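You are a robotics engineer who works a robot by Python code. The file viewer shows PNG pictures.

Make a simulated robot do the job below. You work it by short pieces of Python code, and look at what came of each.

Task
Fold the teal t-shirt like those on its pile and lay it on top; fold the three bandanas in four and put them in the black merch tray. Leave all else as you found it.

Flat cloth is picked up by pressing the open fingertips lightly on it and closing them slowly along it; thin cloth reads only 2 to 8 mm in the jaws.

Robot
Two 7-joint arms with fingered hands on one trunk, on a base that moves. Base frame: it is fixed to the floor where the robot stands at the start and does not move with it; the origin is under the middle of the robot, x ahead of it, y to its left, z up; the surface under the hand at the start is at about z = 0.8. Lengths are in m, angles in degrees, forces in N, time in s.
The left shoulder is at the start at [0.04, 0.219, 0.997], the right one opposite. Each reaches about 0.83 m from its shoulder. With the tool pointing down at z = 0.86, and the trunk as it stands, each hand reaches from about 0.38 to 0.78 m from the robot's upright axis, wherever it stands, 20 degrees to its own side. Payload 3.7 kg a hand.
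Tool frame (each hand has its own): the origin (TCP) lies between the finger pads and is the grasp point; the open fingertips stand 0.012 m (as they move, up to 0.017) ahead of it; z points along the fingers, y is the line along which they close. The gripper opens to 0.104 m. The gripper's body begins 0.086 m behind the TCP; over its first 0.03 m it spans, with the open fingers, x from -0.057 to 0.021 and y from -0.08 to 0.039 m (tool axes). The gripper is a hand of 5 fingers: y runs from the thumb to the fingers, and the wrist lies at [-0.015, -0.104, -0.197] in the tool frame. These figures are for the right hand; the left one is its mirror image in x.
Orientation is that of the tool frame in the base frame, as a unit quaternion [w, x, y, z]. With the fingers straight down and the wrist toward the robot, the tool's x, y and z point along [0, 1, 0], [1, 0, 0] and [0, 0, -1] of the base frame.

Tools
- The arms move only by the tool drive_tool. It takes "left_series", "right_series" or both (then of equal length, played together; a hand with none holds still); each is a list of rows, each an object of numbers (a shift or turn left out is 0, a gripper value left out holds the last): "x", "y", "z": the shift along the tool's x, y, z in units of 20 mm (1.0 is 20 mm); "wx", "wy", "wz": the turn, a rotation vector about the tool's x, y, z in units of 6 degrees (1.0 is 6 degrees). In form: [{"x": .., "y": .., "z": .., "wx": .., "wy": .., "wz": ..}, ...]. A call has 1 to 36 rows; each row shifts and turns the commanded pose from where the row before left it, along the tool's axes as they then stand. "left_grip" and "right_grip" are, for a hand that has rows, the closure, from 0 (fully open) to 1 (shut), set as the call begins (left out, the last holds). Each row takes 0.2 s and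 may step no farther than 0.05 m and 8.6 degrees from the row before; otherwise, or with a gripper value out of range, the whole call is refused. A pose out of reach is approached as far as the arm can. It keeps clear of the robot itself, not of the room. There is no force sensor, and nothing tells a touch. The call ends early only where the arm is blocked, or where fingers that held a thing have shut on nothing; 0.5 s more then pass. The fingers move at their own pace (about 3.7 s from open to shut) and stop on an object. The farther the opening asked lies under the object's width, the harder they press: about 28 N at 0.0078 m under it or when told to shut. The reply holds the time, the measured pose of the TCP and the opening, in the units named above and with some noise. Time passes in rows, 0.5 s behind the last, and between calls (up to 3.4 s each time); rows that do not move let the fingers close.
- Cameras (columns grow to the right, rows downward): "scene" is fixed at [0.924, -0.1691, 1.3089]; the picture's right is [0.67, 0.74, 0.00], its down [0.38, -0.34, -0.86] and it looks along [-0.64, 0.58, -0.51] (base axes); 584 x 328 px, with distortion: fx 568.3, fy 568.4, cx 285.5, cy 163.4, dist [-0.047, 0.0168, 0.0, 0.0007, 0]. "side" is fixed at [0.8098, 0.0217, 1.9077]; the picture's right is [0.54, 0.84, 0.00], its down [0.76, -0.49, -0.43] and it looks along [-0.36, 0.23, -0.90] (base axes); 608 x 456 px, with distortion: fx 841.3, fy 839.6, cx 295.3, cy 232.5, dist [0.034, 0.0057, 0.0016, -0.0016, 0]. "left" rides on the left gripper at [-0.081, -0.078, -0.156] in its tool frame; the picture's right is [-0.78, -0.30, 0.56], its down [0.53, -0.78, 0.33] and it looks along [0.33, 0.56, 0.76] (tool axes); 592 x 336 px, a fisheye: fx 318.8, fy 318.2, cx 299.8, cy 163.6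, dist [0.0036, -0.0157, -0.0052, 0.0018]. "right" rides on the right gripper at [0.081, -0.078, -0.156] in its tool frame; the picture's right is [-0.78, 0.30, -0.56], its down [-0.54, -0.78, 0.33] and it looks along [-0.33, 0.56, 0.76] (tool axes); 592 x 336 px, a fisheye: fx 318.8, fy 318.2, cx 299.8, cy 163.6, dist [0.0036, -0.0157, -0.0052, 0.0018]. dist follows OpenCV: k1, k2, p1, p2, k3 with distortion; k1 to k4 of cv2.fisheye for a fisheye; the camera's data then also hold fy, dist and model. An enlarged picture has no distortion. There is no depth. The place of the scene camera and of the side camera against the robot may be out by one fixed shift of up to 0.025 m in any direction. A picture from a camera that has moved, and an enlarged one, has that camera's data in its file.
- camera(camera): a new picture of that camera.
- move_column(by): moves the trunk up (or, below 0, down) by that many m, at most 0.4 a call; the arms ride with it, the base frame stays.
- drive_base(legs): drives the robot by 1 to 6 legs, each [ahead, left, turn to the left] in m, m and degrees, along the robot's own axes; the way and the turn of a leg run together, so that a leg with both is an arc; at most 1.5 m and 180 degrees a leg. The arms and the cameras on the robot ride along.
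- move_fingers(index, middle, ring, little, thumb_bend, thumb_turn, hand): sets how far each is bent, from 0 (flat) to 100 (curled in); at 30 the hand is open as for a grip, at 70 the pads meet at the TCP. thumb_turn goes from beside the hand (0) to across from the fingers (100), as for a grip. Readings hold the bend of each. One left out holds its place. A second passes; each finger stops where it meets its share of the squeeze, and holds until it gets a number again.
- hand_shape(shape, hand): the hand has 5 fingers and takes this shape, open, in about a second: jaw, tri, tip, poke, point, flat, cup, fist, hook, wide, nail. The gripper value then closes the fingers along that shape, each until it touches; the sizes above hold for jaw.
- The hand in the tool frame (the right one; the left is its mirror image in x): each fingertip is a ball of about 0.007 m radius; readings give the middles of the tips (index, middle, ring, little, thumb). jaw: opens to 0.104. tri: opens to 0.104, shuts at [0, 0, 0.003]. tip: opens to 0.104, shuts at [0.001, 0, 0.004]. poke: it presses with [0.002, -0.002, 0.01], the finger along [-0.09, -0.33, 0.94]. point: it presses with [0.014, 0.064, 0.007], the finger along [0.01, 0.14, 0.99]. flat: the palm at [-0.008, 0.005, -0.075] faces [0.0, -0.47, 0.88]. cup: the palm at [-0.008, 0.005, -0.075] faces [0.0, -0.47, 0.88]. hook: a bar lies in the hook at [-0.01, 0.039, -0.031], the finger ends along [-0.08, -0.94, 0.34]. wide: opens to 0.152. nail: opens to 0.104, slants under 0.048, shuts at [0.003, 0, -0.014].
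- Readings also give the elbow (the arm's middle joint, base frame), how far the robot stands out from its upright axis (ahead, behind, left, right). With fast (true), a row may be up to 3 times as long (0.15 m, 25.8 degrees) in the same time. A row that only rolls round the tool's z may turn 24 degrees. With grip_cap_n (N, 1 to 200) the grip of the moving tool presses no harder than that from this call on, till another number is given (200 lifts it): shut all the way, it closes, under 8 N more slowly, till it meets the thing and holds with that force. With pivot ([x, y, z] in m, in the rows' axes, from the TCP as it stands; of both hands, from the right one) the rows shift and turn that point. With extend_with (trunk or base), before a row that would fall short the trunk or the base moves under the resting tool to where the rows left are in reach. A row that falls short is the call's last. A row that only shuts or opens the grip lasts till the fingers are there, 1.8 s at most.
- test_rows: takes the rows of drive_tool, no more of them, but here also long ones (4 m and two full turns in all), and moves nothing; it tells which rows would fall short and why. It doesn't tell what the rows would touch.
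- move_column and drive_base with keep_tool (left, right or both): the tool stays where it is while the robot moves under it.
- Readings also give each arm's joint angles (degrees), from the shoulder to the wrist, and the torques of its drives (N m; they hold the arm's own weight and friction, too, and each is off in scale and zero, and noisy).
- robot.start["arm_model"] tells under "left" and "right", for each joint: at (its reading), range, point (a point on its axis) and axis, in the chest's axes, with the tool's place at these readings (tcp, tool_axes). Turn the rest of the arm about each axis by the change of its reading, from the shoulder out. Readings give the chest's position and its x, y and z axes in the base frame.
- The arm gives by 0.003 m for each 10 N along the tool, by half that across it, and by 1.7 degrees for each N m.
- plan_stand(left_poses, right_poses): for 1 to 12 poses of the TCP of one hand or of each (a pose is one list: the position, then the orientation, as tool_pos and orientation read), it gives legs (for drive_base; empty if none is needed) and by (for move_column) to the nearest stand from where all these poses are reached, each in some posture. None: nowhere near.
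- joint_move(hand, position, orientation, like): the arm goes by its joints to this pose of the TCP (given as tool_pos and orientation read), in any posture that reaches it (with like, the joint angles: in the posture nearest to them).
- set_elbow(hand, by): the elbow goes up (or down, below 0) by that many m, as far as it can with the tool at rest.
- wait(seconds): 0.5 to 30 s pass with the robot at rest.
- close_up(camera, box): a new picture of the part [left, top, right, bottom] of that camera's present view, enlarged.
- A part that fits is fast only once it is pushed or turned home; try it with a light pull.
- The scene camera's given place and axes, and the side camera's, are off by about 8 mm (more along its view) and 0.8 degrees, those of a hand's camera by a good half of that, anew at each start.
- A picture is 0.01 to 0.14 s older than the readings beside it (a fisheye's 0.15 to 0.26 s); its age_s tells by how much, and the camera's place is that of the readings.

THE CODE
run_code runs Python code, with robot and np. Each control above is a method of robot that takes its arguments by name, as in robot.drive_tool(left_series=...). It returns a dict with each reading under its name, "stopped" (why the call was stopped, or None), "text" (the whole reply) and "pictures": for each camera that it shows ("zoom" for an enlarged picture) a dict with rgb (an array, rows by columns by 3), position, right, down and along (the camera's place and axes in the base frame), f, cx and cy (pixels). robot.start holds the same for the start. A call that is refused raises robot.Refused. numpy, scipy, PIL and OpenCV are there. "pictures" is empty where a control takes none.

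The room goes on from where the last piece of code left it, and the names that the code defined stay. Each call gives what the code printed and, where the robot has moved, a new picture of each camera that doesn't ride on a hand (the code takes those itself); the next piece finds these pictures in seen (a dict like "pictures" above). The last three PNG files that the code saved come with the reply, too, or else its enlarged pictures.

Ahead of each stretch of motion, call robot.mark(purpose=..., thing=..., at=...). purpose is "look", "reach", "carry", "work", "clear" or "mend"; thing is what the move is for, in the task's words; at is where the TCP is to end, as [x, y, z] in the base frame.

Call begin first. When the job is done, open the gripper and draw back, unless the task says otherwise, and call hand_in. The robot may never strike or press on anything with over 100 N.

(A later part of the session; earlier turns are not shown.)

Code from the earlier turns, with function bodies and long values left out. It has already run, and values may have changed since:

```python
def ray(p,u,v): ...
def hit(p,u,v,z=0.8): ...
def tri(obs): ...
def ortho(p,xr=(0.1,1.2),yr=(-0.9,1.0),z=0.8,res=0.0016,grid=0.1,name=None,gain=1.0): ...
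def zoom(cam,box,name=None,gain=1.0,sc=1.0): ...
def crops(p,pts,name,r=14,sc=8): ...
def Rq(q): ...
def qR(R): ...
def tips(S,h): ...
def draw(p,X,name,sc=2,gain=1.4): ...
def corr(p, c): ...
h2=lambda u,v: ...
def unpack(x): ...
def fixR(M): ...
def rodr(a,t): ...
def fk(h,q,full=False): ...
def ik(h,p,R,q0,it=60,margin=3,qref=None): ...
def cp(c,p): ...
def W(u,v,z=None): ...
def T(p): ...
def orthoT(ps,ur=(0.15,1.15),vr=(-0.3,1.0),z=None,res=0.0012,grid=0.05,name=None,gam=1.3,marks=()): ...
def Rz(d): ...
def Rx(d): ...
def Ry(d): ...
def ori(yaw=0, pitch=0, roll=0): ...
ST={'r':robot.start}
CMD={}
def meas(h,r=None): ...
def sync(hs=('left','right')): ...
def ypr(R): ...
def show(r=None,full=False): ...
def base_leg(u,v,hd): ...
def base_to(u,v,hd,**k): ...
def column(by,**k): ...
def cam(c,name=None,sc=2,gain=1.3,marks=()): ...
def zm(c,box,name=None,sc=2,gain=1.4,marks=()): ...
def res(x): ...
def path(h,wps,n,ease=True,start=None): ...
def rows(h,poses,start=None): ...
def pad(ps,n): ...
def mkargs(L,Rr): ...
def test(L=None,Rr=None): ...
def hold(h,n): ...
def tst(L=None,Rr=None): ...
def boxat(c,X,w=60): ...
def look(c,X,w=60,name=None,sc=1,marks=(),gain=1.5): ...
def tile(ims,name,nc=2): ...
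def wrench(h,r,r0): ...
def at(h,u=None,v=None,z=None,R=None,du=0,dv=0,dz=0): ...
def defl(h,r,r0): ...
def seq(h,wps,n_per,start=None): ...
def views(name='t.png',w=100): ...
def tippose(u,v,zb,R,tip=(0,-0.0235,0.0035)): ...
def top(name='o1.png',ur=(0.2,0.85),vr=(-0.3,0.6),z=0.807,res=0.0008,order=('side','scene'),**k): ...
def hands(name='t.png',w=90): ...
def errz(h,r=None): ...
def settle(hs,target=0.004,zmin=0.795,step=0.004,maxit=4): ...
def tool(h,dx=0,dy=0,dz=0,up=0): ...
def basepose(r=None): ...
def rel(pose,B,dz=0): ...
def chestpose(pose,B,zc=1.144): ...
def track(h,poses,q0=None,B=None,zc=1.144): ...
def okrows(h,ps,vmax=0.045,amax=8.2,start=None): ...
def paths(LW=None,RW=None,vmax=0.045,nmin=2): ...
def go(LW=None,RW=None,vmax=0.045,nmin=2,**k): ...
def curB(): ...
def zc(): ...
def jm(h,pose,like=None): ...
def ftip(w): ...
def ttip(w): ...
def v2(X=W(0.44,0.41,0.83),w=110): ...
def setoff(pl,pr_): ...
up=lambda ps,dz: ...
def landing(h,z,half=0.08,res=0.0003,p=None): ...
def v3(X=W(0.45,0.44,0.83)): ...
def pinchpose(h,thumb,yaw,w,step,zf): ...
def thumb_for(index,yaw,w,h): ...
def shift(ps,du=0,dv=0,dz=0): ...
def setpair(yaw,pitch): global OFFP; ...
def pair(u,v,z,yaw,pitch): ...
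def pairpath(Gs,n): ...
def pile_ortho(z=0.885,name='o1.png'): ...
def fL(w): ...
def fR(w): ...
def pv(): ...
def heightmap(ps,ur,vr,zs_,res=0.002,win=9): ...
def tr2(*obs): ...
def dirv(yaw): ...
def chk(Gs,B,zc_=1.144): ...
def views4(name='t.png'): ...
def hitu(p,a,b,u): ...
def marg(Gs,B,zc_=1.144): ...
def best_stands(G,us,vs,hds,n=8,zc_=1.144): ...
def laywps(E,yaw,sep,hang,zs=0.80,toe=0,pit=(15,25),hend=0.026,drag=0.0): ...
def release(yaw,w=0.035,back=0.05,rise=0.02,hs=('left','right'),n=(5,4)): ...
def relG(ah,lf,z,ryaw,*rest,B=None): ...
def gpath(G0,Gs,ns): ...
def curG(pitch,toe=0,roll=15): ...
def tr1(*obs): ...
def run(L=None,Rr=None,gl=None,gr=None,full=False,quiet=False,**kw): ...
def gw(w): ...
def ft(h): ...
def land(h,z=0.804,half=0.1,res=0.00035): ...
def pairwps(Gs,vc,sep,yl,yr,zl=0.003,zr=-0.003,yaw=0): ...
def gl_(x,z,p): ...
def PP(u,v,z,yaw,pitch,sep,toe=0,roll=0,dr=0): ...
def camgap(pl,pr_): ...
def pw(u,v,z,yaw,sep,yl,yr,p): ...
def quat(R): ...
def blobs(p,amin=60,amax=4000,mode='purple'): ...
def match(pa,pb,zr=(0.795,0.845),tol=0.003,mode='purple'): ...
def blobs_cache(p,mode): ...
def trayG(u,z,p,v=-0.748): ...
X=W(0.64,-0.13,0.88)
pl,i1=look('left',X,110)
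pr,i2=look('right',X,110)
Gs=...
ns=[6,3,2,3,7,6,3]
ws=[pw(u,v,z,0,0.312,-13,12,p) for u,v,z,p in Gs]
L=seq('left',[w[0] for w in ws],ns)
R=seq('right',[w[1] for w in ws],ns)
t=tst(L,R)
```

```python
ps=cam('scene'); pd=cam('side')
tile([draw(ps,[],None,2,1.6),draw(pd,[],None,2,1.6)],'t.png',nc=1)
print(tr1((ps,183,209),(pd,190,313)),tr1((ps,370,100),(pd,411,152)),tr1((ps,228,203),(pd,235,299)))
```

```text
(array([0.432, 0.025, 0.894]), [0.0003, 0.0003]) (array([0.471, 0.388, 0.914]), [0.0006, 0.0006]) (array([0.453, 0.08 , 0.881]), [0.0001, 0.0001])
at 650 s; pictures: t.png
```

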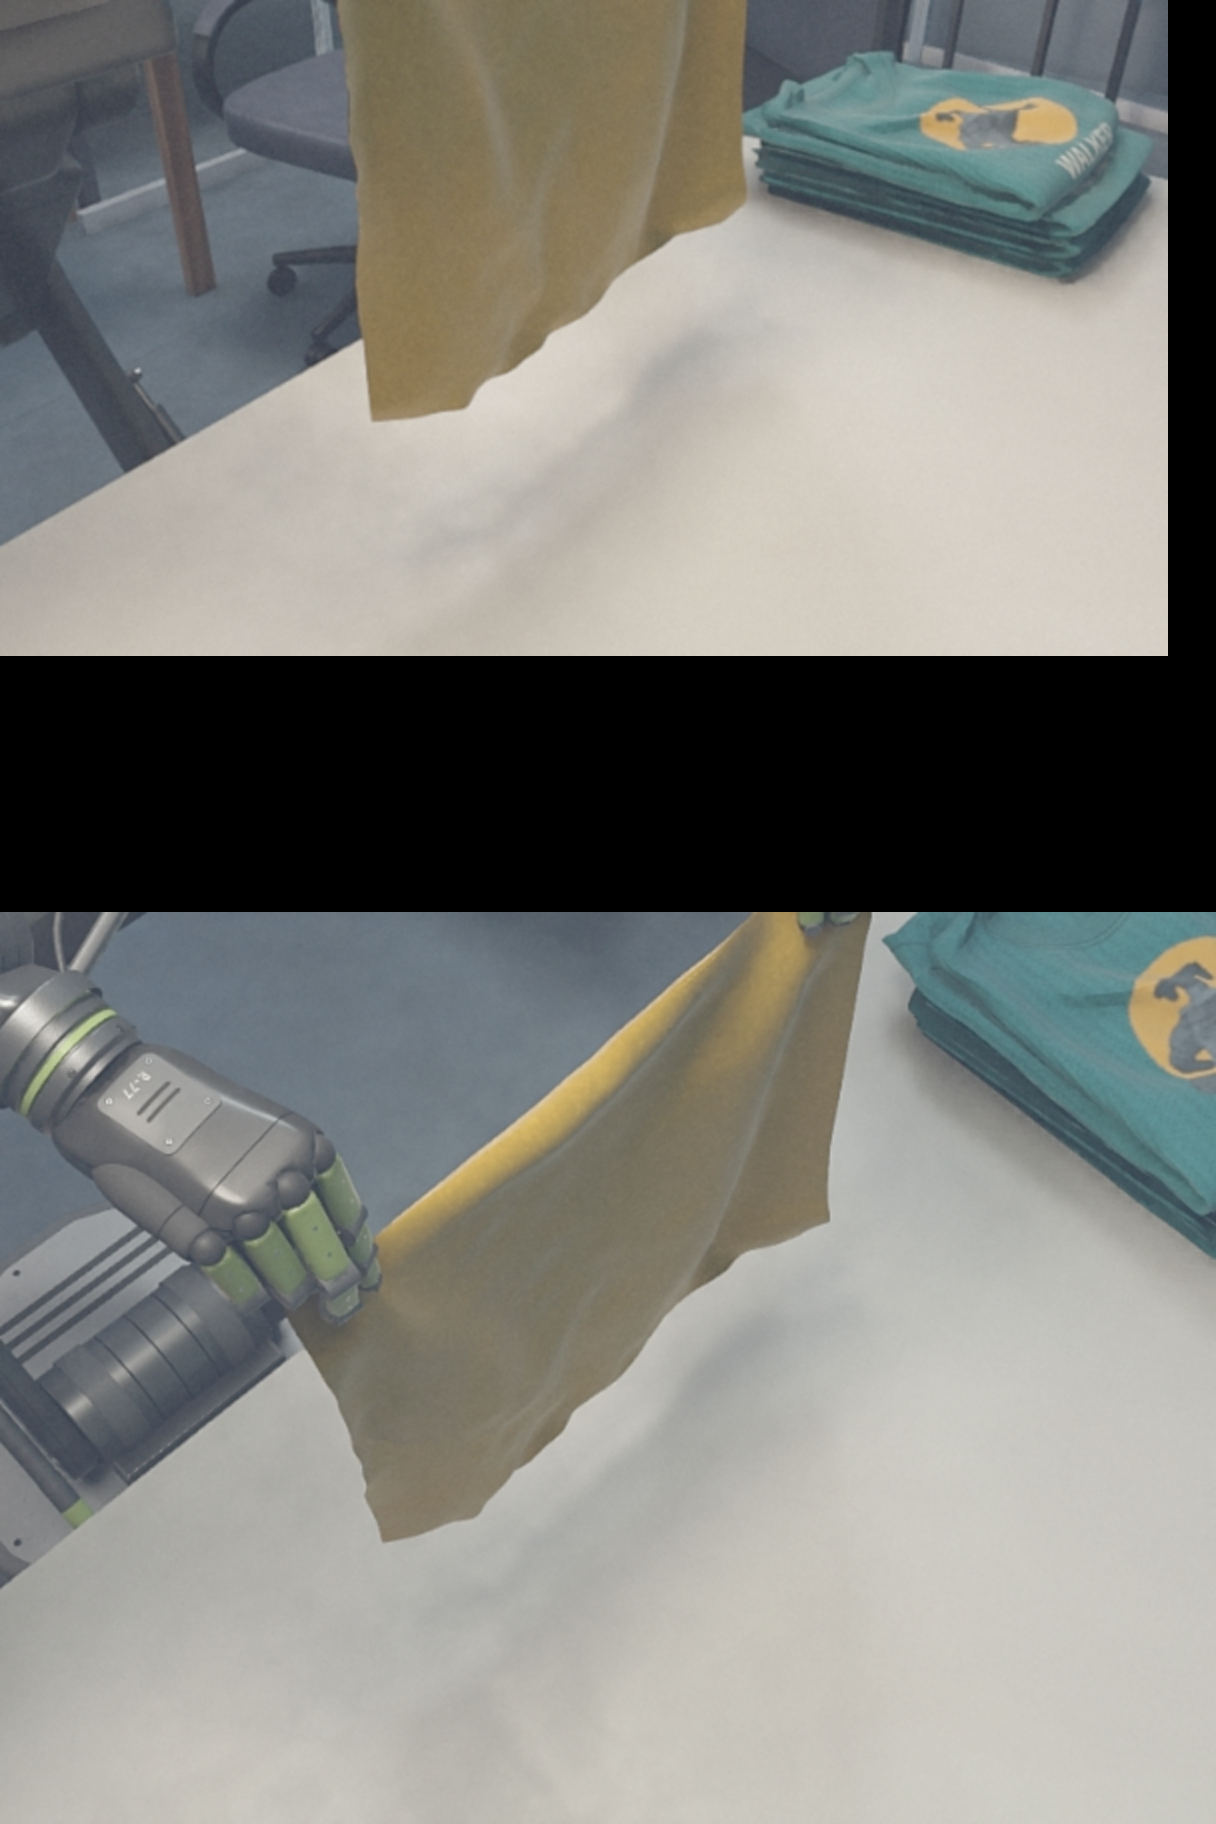

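```python
Gs=[(0.30,0.145,1.195,12),(0.255,0.13,1.152,8),(0.277,0.13,1.122,8),(0.35,0.13,1.095,10),(0.50,0.13,0.968,12),(0.63,0.13,0.862,13),(0.672,0.13,0.834,14)]; ns=[6,4,2,3,6,6,3]
ws=[pw(u,v,z,0,0.312,-13,12,p) for u,v,z,p in Gs]
L=seq('left',[w[0] for w in ws],ns); R=seq('right',[w[1] for w in ws],ns)
print(okrows('left',L),okrows('right',R)); t=tst(L,R)
if 'short' not in t['text']:
    robot.mark(purpose='work',thing='yellow bandana',at=L[-1][0].tolist())
    run(L,R,full=True); ft('left'); ft('right'); views4('t.png')
    orthoT(cam('side'),(0.25,0.78),(-0.12,0.42),z=0.805,res=0.0008,gam=1.3,name='a.png')
```

```text
True True
['every row is in reach']
t 657.4 stop None base uv [-0.089   0.0784] hd -0.1 chest z 1.1439
  left [0.673  0.2858 0.8368] [-13.1  13.9  -0.2] w 0.0 tipz [0.8273 0.8258 0.8927 0.8961 0.8233] err [ 1.  -0.2 -0.2]
    q [68.3, 18.0, -60.1, 34.4, 61.1, -34.1, -1.4] tau [18.02, 2.02, 3.25, 2.21, -0.32, 0.76, -0.11] bend [70.0, 70.0, 100.0, 100.0, 70.0, 100.0] elb [0.2397 0.3794 1.0409]
  right [ 0.6719 -0.0271  0.8307] [11.7 13.9 -0.1] w 0.0 tipz [0.8206 0.8213 0.887  0.8903 0.818 ] err [-0.1 -1.1 -0.3]
    q [72.9, 8.5, -79.0, 32.2, 55.9, -30.8, 22.9] tau [22.96, 0.9, 3.74, 0.24, -0.27, 1.0, -0.04] bend [71.0, 73.0, 100.0, 100.0, 66.0, 100.0] elb [ 0.2534 -0.1684  1.0549]
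left index [-0.0109 -0.0001  0.0026] thumb [ 0.0002 -0.0108  0.004 ] w 0.0
right index [ 0.0083 -0.0005  0.0031] thumb [-0.0002 -0.012   0.0029] w 0.0
at 657 s; pictures: scene, side, t.png, a.png
```

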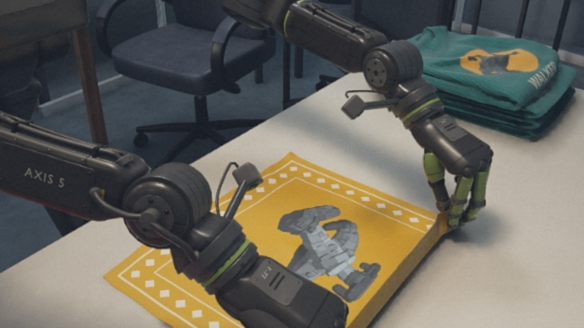

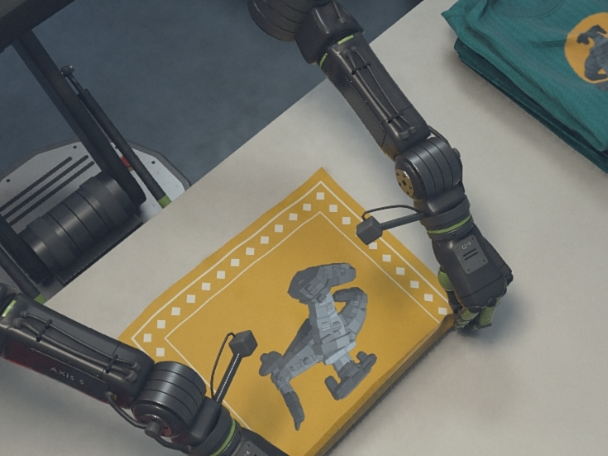

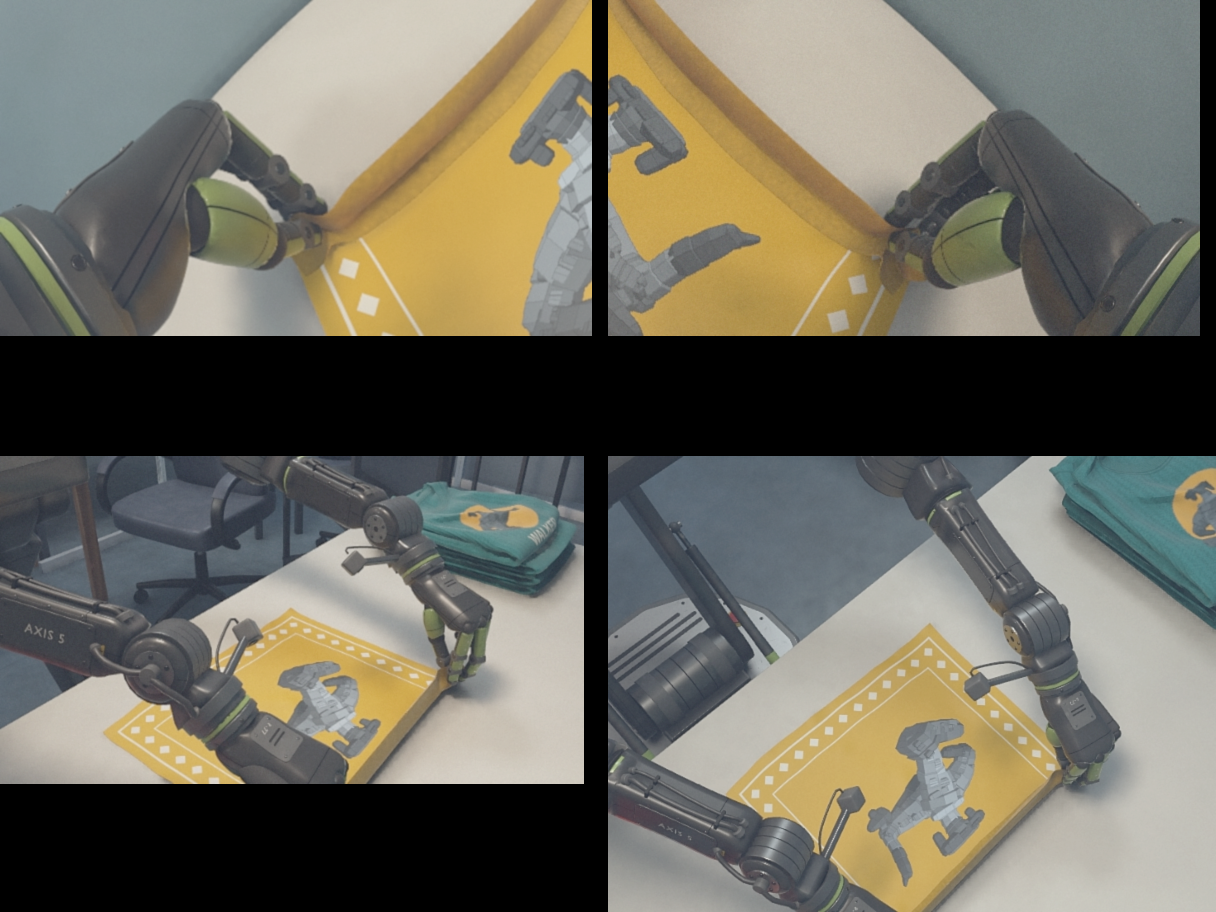

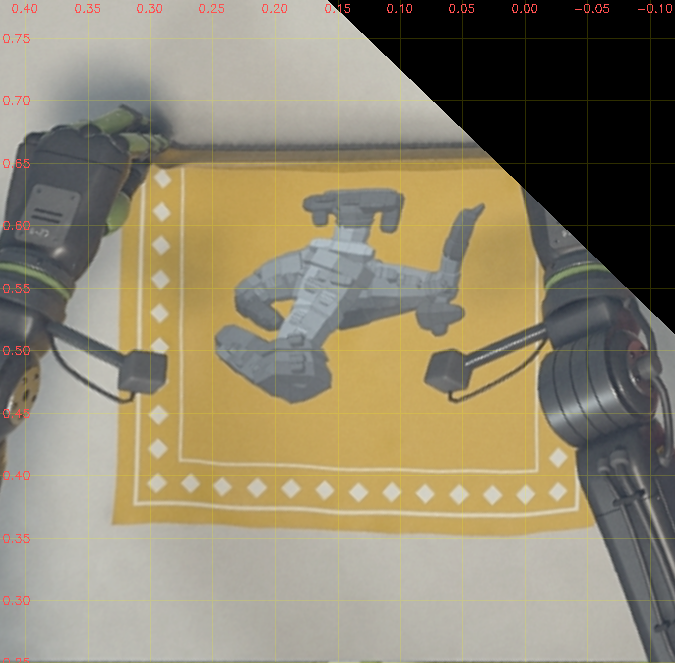

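```python
ws=[pw(0.69,0.13,0.83,0,0.314,-13,12,17),pw(0.695,0.13,0.845,0,0.316,-13,12,18),pw(0.68,0.13,0.90,0,0.32,-10,9,14),pw(0.60,0.13,0.90,0,0.32,-3,3,4),pw(0.555,0.132,0.87,0,0.32,0,0,0)]; ns=[5,2,3,3,3]
L=seq('left',[w[0] for w in ws],ns); R=seq('right',[w[1] for w in ws],ns)
print(okrows('left',L),okrows('right',R)); t=tst(L,R)
if 'short' not in t['text']:
    robot.mark(purpose='clear',thing='yellow bandana',at=L[9][0].tolist())
    run(L[:10],R[:10],gl=gw(0.033),gr=gw(0.033),quiet=True)
    robot.mark(purpose='reach',thing='yellow bandana',at=L[-1][0].tolist())
    run(L[10:]+[L[-1]],R[10:]+[R[-1]],gl=gw(0.058),gr=gw(0.058),full=True); views4('t.png')
    tile([land('left',z=0.804,half=0.13,res=0.00045),land('right',z=0.804,half=0.13,res=0.00045)],'a.png')
```

```text
True True
['every row is in reach']
t 662.4 stop None base uv [-0.089   0.0784] hd -0.1 chest z 1.144
  left [0.5566 0.2924 0.872 ] [ 0.  -0.  -0.2] w 0.0566 tipz [0.861  0.8607 0.9199 0.9271 0.8628] err [ 1.6  0.4 -1. ]
    q [68.9, 35.8, -68.3, 76.7, 47.8, -65.2, 41.3] tau [16.37, 1.42, 6.16, 1.63, -0.59, 0.54, -0.05] bend [48.0, 48.0, 95.0, 96.0, 49.0, 100.0] elb [0.2041 0.4677 1.055 ]
  right [ 0.5554 -0.0273  0.8668] [ 0.1 -0.2  0. ] w 0.0566 tipz [0.855  0.8551 0.9152 0.9217 0.857 ] err [ 0.4  0.7 -0.2]
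    q [78.5, 23.9, -85.5, 73.3, 49.6, -64.0, 57.1] tau [21.24, -0.1, 5.73, -0.65, -0.54, 0.5, 0.05] bend [48.0, 48.0, 95.0, 96.0, 49.0, 100.0] elb [ 0.2427 -0.2509  1.087 ]
at 662 s; pictures: scene, side, t.png, a.png
```

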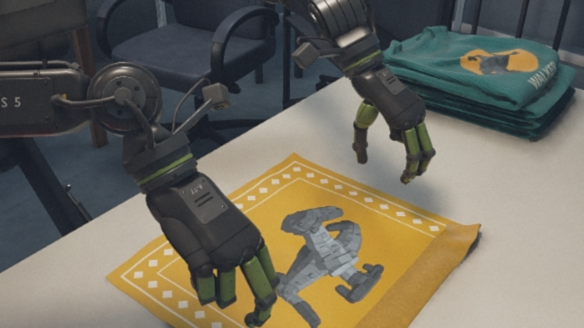

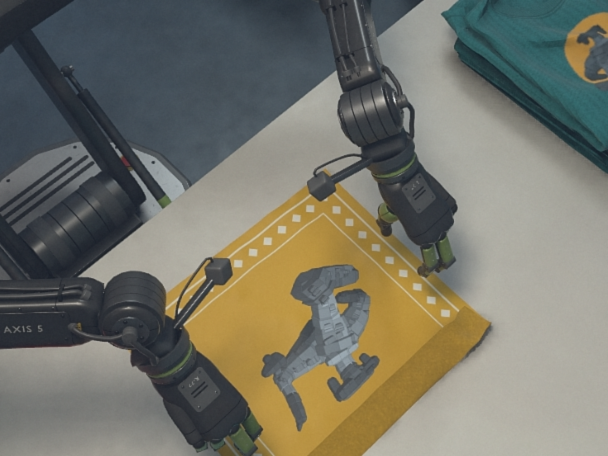

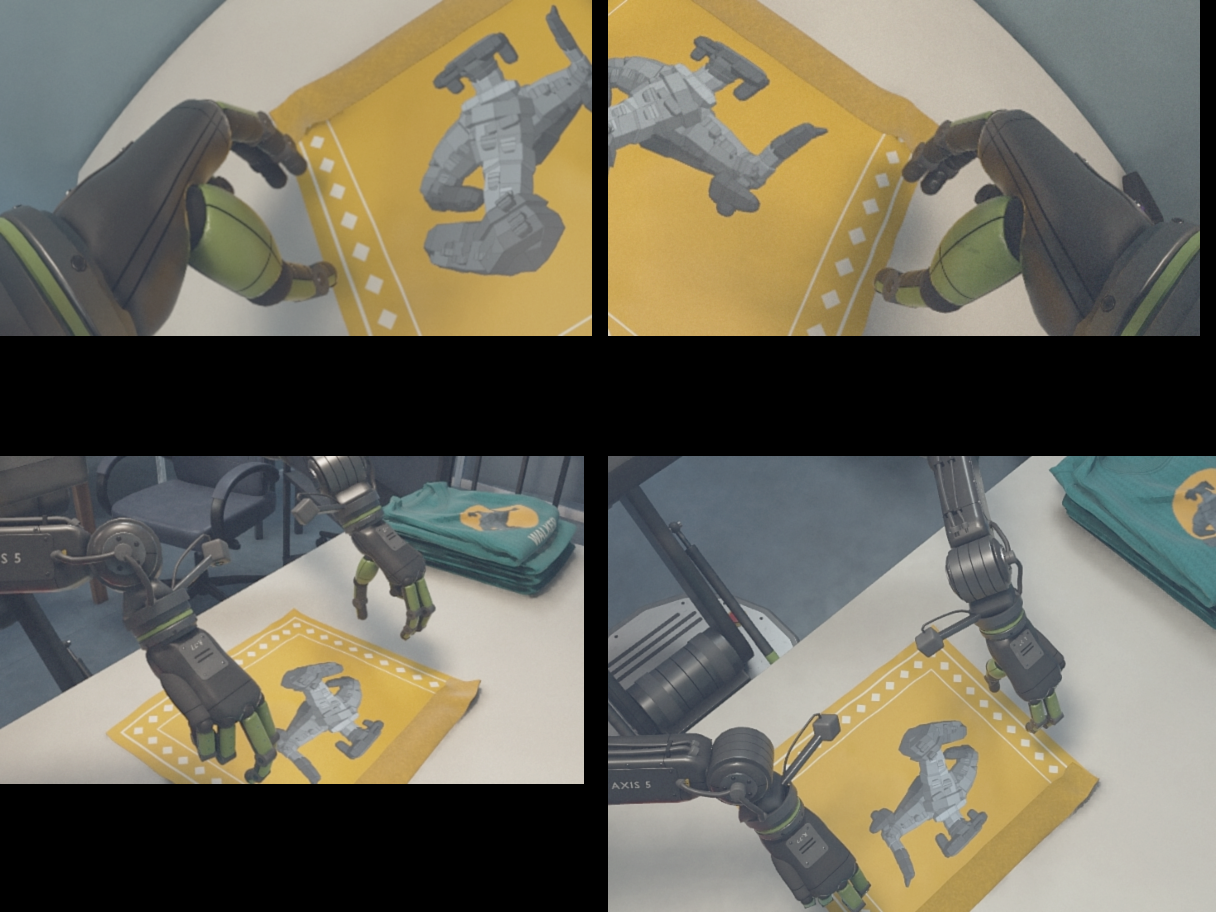

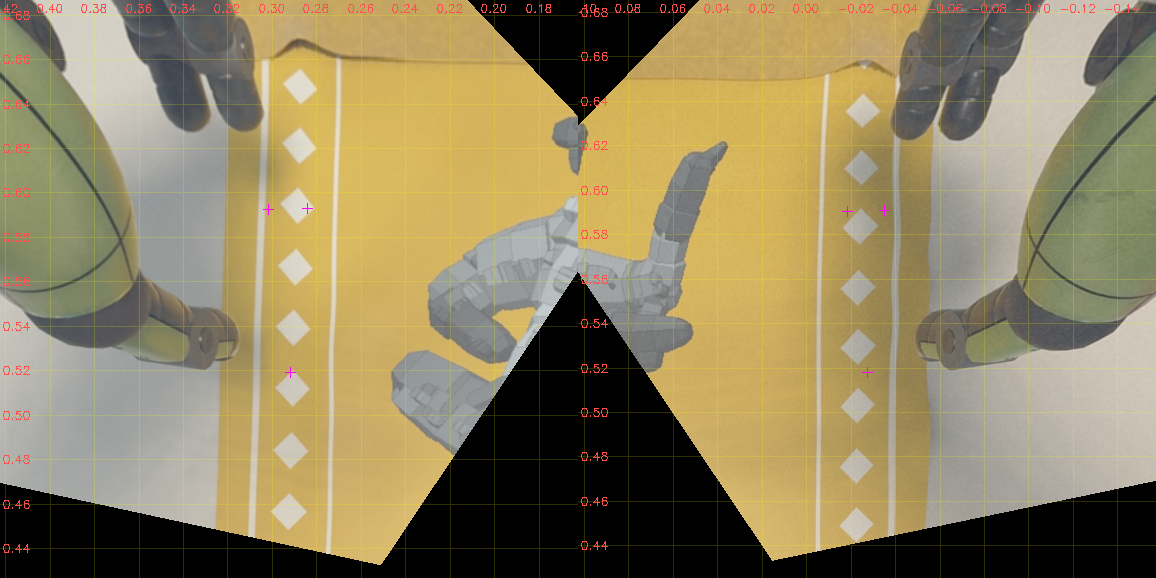

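```python
RL=ori(-1,0); RR=ori(-1,0)
robot.mark(purpose='reach',thing='yellow bandana',at=W(0.565,0.289,0.8135).tolist())
r0=ST['r']
run(seq('left',[(W(0.565,0.289,0.84),RL),(W(0.565,0.289,0.8135),RL)],[2,3]),seq('right',[(W(0.556,-0.024,0.835),RR),(W(0.556,-0.024,0.807),RR)],[2,3]),quiet=True)
settle(['left','right']); print(wrench('left',ST['r'],r0),wrench('right',ST['r'],r0))
p,i1=look('left',CMD['left'][0],100); p,i2=look('right',CMD['right'][0],100)
robot.mark(purpose='work',thing='yellow bandana',at=CMD['left'][0].tolist())
run(hold('left',12),hold('right',12),gl=1,gr=1,grip_cap_n=15,quiet=True); ft('left'); ft('right')
p,i3=look('left',CMD['left'][0],100); p,i4=look('right',CMD['right'][0],100)
tile([i1,i2,i3,i4],'t.png')
```

```text
t 663.9 stop None base uv [-0.089   0.0784] hd -0.1 chest z 1.1433
  left [0.5662 0.2892 0.8169] [-0.9  0.4  0. ] w 0.0566 tipz [0.8062 0.807  0.8649 0.8721 0.8074] err [1.2 0.2 3.4]
  right [ 0.5562 -0.0243  0.811 ] [-1.   0.1  0.1] w 0.0566 tipz [0.7994 0.7994 0.8594 0.8658 0.801 ] err [ 0.2 -0.3  4. ]
[0.1 0.8 5.8] [ 1.8 -0.3  3.8]
left index [-0.0065 -0.0009  0.0034] thumb [-0.0003 -0.017   0.0016] w 0.0
right index [ 0.0093 -0.0005  0.0035] thumb [-0.0002 -0.012   0.0039] w 0.0
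at 669 s; pictures: scene, side, t.png
```

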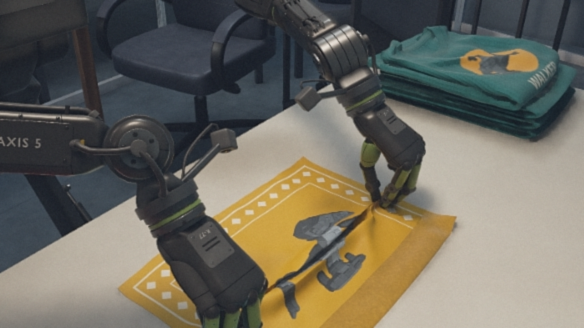

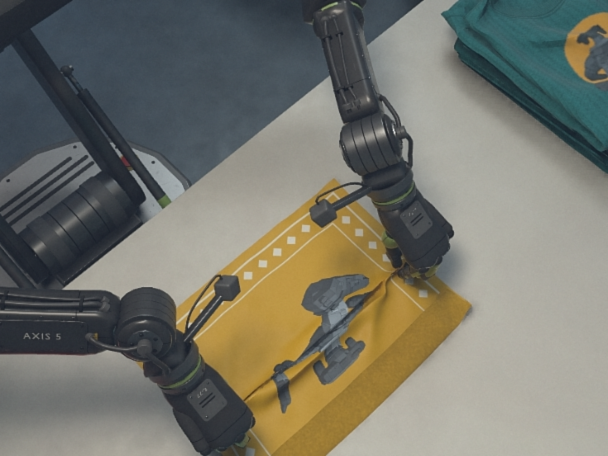

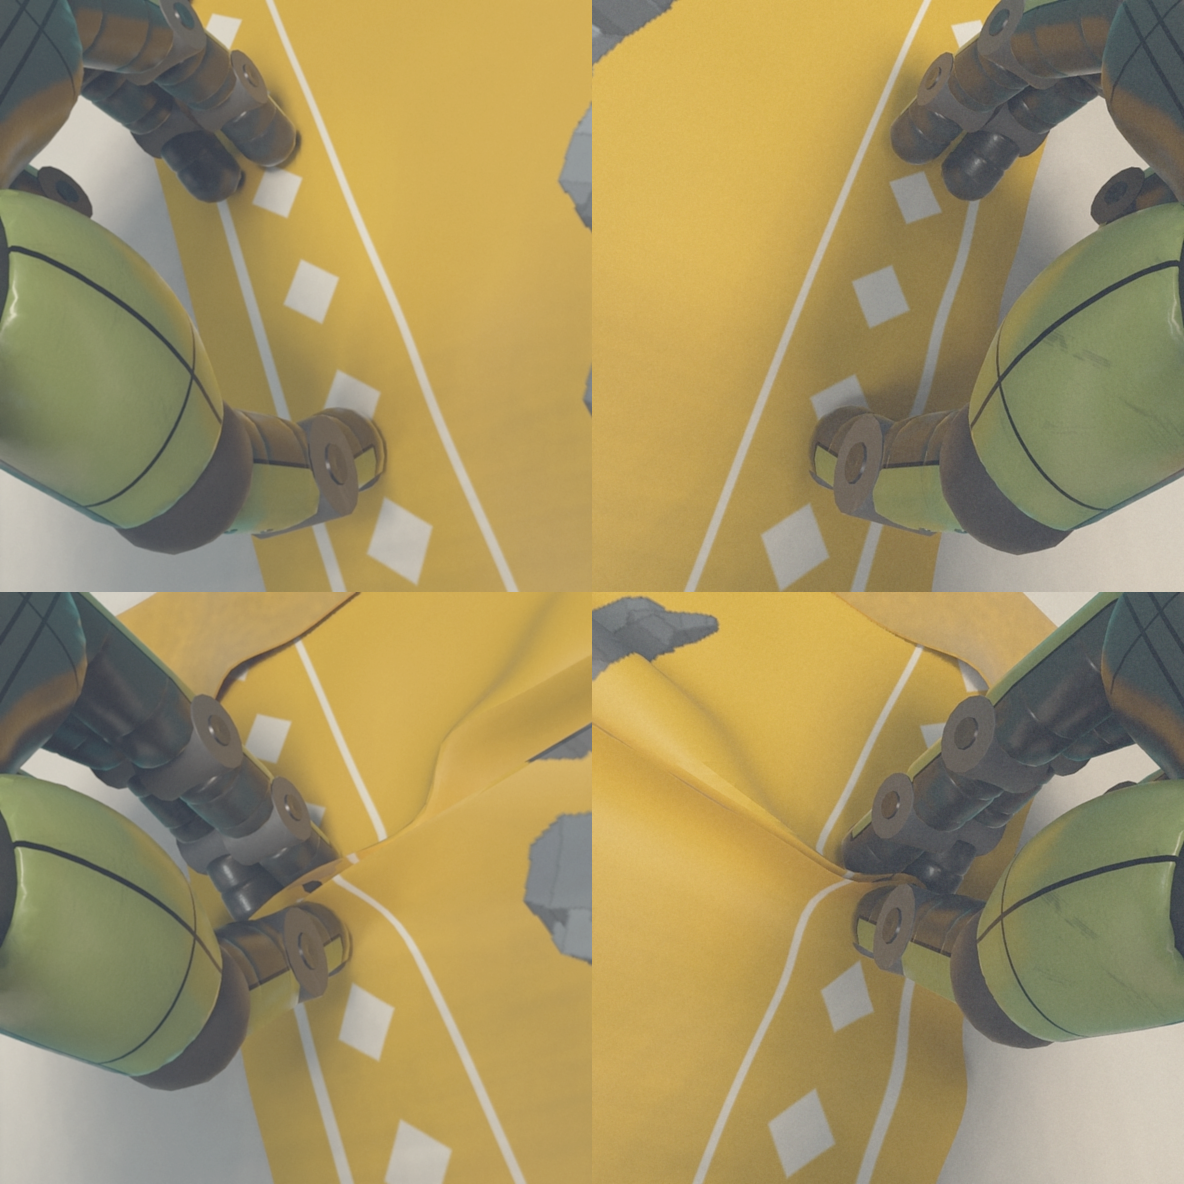

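```python
ws=[pw(0.562,0.132,0.87,-2,0.309,1,1,3),pw(0.585,0.12,0.97,-6,0.307,0,0,16),pw(0.62,0.10,1.04,-10,0.307,0,0,30)]
L=seq('left',[w[0] for w in ws],[3,4,4]); R=seq('right',[w[1] for w in ws],[3,4,4])
print(okrows('left',L),okrows('right',R)); t=tst(L,R)
if 'short' not in t['text']:
    robot.mark(purpose='work',thing='yellow bandana',at=L[-1][0].tolist())
    run(L,R,full=True); ft('left'); ft('right'); views4('t.png')
```

```text
True True
['every row is in reach']
t 672.0 stop None base uv [-0.089   0.0784] hd -0.1 chest z 1.1445
  left [0.6474 0.2511 1.0427] [-10.2  29.9   0. ] w 0.0 tipz [1.0323 1.0321 1.0913 1.0942 1.0258] err [ 0.7 -0.1 -0.3]
    q [76.6, 32.7, -62.7, 74.5, 38.5, -46.6, 36.5] tau [16.8, 1.21, 6.55, 1.67, -0.64, 0.77, -0.03] bend [71.0, 72.0, 100.0, 100.0, 62.0, 100.0] elb [0.2218 0.454  1.0899]
  right [ 0.5933 -0.0518  1.0364] [-9.9 29.9  0.1] w 0.0 tipz [1.0261 1.0263 1.0827 1.088  1.02  ] err [-0.  -0.6 -0.6]
    q [87.7, 28.9, -84.4, 89.1, 23.5, -73.2, 77.7] tau [20.24, 0.66, 6.03, -0.4, -0.86, 0.42, -0.13] bend [71.0, 71.0, 100.0, 100.0, 69.0, 100.0] elb [ 0.2364 -0.277   1.1361]
left index [-0.0065 -0.0009  0.0034] thumb [-0.0003 -0.017   0.0016] w 0.0
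right index [ 0.0093 -0.0005  0.0035] thumb [-0.0002 -0.012   0.0039] w 0.0
at 673 s; pictures: scene, side, t.png
```

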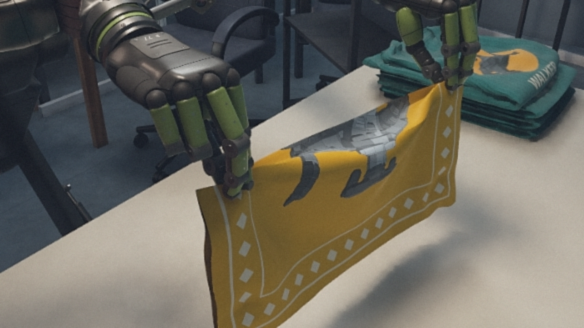

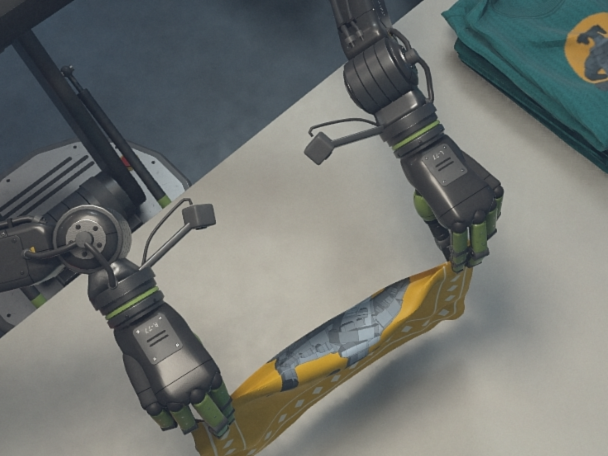

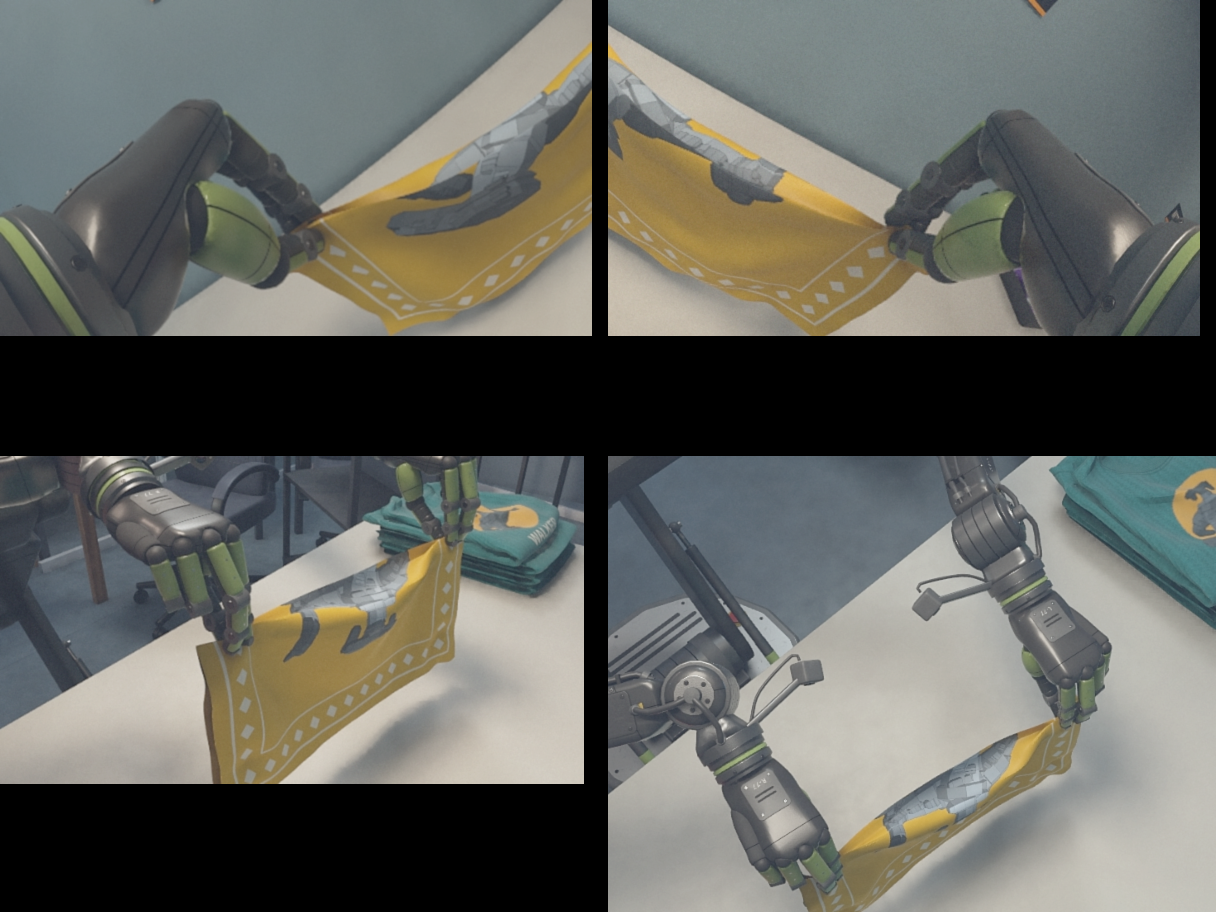

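```python
d_=dirv(-10); c_=np.array([0.645,0.096])
ws=[pw(*(c_-x*d_),z,-10,0.308,0,0,p) for x,z,p in [(0,1.008,35),(0.02,0.977,34),(0.09,0.945,30),(0.20,0.876,24),(0.28,0.828,20)]]; ns=[3,3,3,5,5]
L=seq('left',[w[0] for w in ws],ns); R=seq('right',[w[1] for w in ws],ns)
print(okrows('left',L),okrows('right',R)); t=tst(L,R)
if 'short' not in t['text']:
    robot.mark(purpose='work',thing='yellow bandana',at=L[-1][0].tolist())
    run(L,R,full=True); ft('left'); ft('right'); views4('t.png')
    orthoT(cam('side'),(0.25,0.7),(-0.1,0.42),z=0.808,res=0.0007,gam=1.2,name='a.png')
```

```text
True True
['every row is in reach']
t 677.8 stop None base uv [-0.089   0.0784] hd -0.1 chest z 1.1431
  left [0.3964 0.2972 0.8292] [-10.1  20.1   0.1] w 0.0 tipz [0.8187 0.8188 0.8832 0.8867 0.8149] err [ 0.4  0.9 -1.8]
    q [35.8, 62.0, -61.2, 122.2, 8.5, -50.5, 66.7] tau [9.2, 5.17, 5.68, 2.35, -0.72, 0.31, -0.1] bend [71.0, 72.0, 100.0, 100.0, 62.0, 100.0] elb [0.0548 0.569  1.0162]
  right [ 0.3418 -0.0065  0.8244] [-10.   19.9   0.1] w 0.0 tipz [0.814  0.8137 0.8763 0.8823 0.8097] err [-0.7  0.5 -0.6]
    q [61.8, 30.4, -98.9, 125.1, 1.7, -102.5, 103.5] tau [14.6, 0.4, 4.41, 2.05, -0.68, -0.23, -0.02] bend [71.0, 71.0, 100.0, 100.0, 69.0, 100.0] elb [ 0.1984 -0.2841  1.007 ]
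left index [-0.0065 -0.0009  0.0034] thumb [-0.0003 -0.017   0.0016] w 0.0
right index [ 0.0093 -0.0005  0.0035] thumb [-0.0002 -0.012   0.0039] w 0.0
at 678 s; pictures: scene, side, t.png, a.png
```

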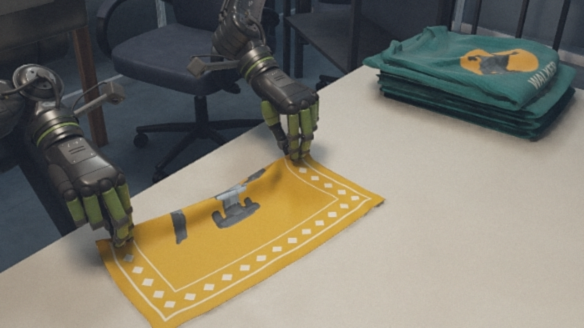

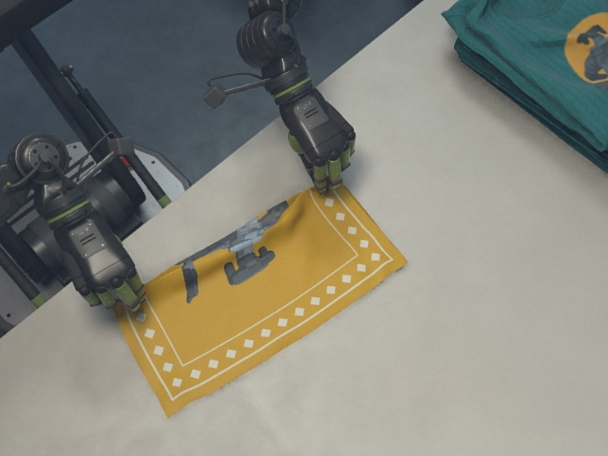

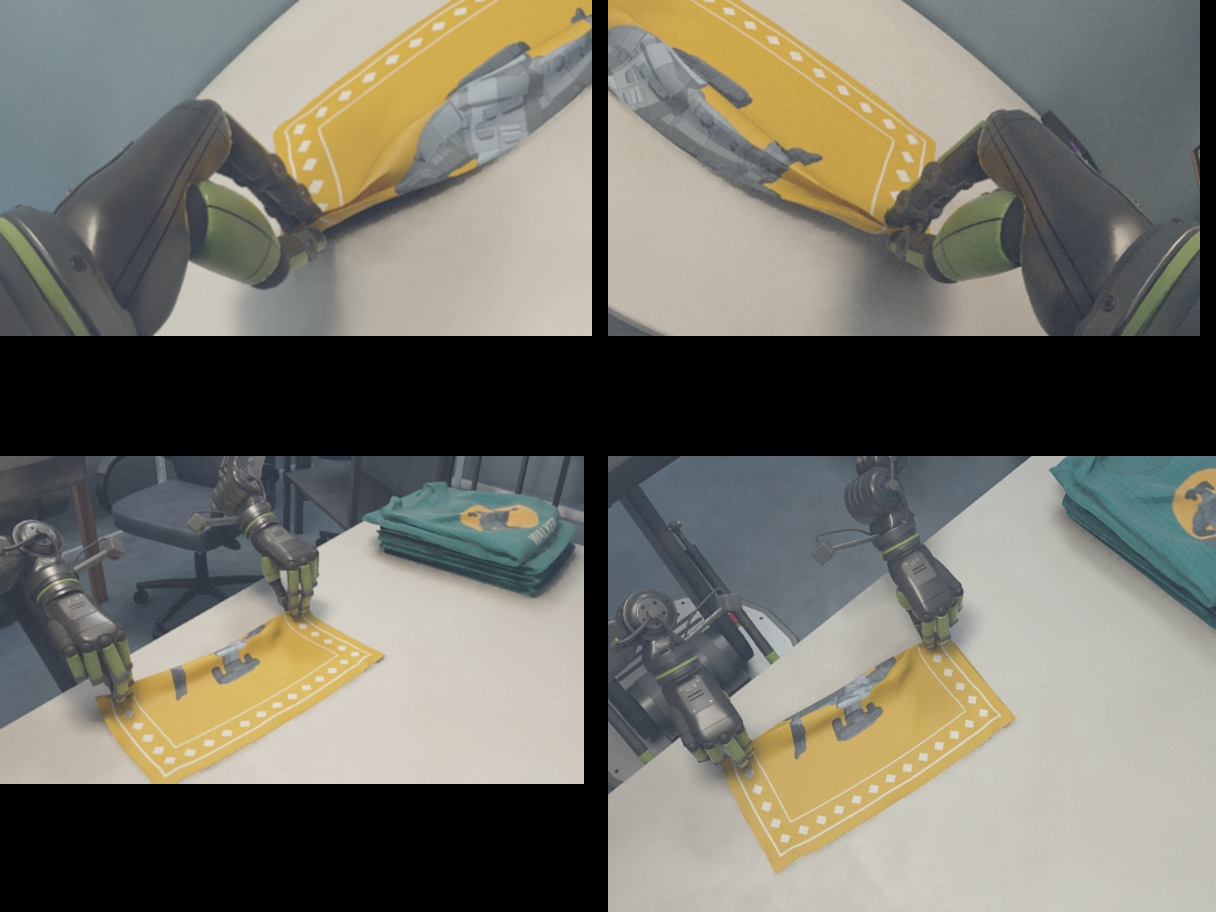

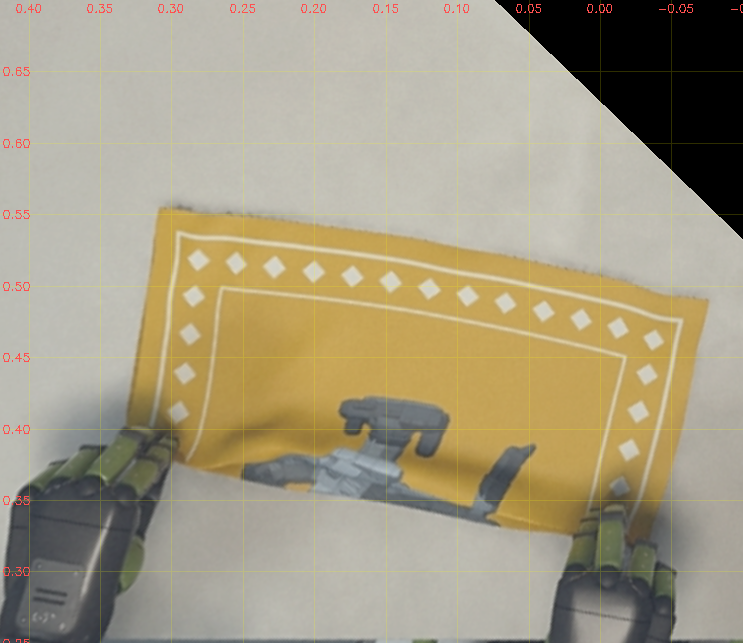

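```python
o=release(-10,w=0.035,back=0.04,rise=0.022)
L=o['left']+seq('left',[(W(0.375,0.30,0.90),ori(-10,16)),(W(0.44,0.30,0.96),ori(-10,10))],[2,3],start=o['left'][-1]); R=o['right']+seq('right',[(W(0.325,-0.01,0.895),ori(-6,16)),(W(0.41,0.0,0.955),ori(5,10))],[2,3],start=o['right'][-1])
print(okrows('left',L),okrows('right',R)); t=tst(L,R)
if 'short' not in t['text']:
    robot.mark(purpose='clear',thing='yellow bandana',at=L[-1][0].tolist())
    run(L,R,gl=gw(0.035),gr=gw(0.035))
    p,i1=look('scene',W(0.535,0.28,0.805),50,gain=1.1); p,i2=look('scene',W(0.45,-0.05,0.81),70,gain=1.1); p,i3=look('scene',W(0.53,0.12,0.805),70,gain=1.1); p,i4=look('left',W(0.48,0.31,0.81),90,gain=1.1)
    tile([i1,i2,i3,i4],'t.png')
    orthoT(cam('side'),(0.25,0.7),(-0.1,0.42),z=0.808,res=0.0007,gam=1.2,name='a.png')
```

```text
True True
['every row is in reach']
t 681.8 stop None base uv [-0.089   0.0784] hd -0.1 chest z 1.1433
  left [0.4415 0.3    0.9581] [-9.9 10.1 -0.1] w 0.0357 tipz [0.9517 0.9519 1.0049 1.011  0.943 ] err [ 1.5 -0.  -1.9]
  right [ 0.4096 -0.0005  0.9542] [ 4.8 10.2  0.1] w 0.0359 tipz [0.948  0.9473 1.0003 1.0075 0.9388] err [-0.4 -0.5 -0.8]
at 682 s; pictures: scene, side, t.png, a.png
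```

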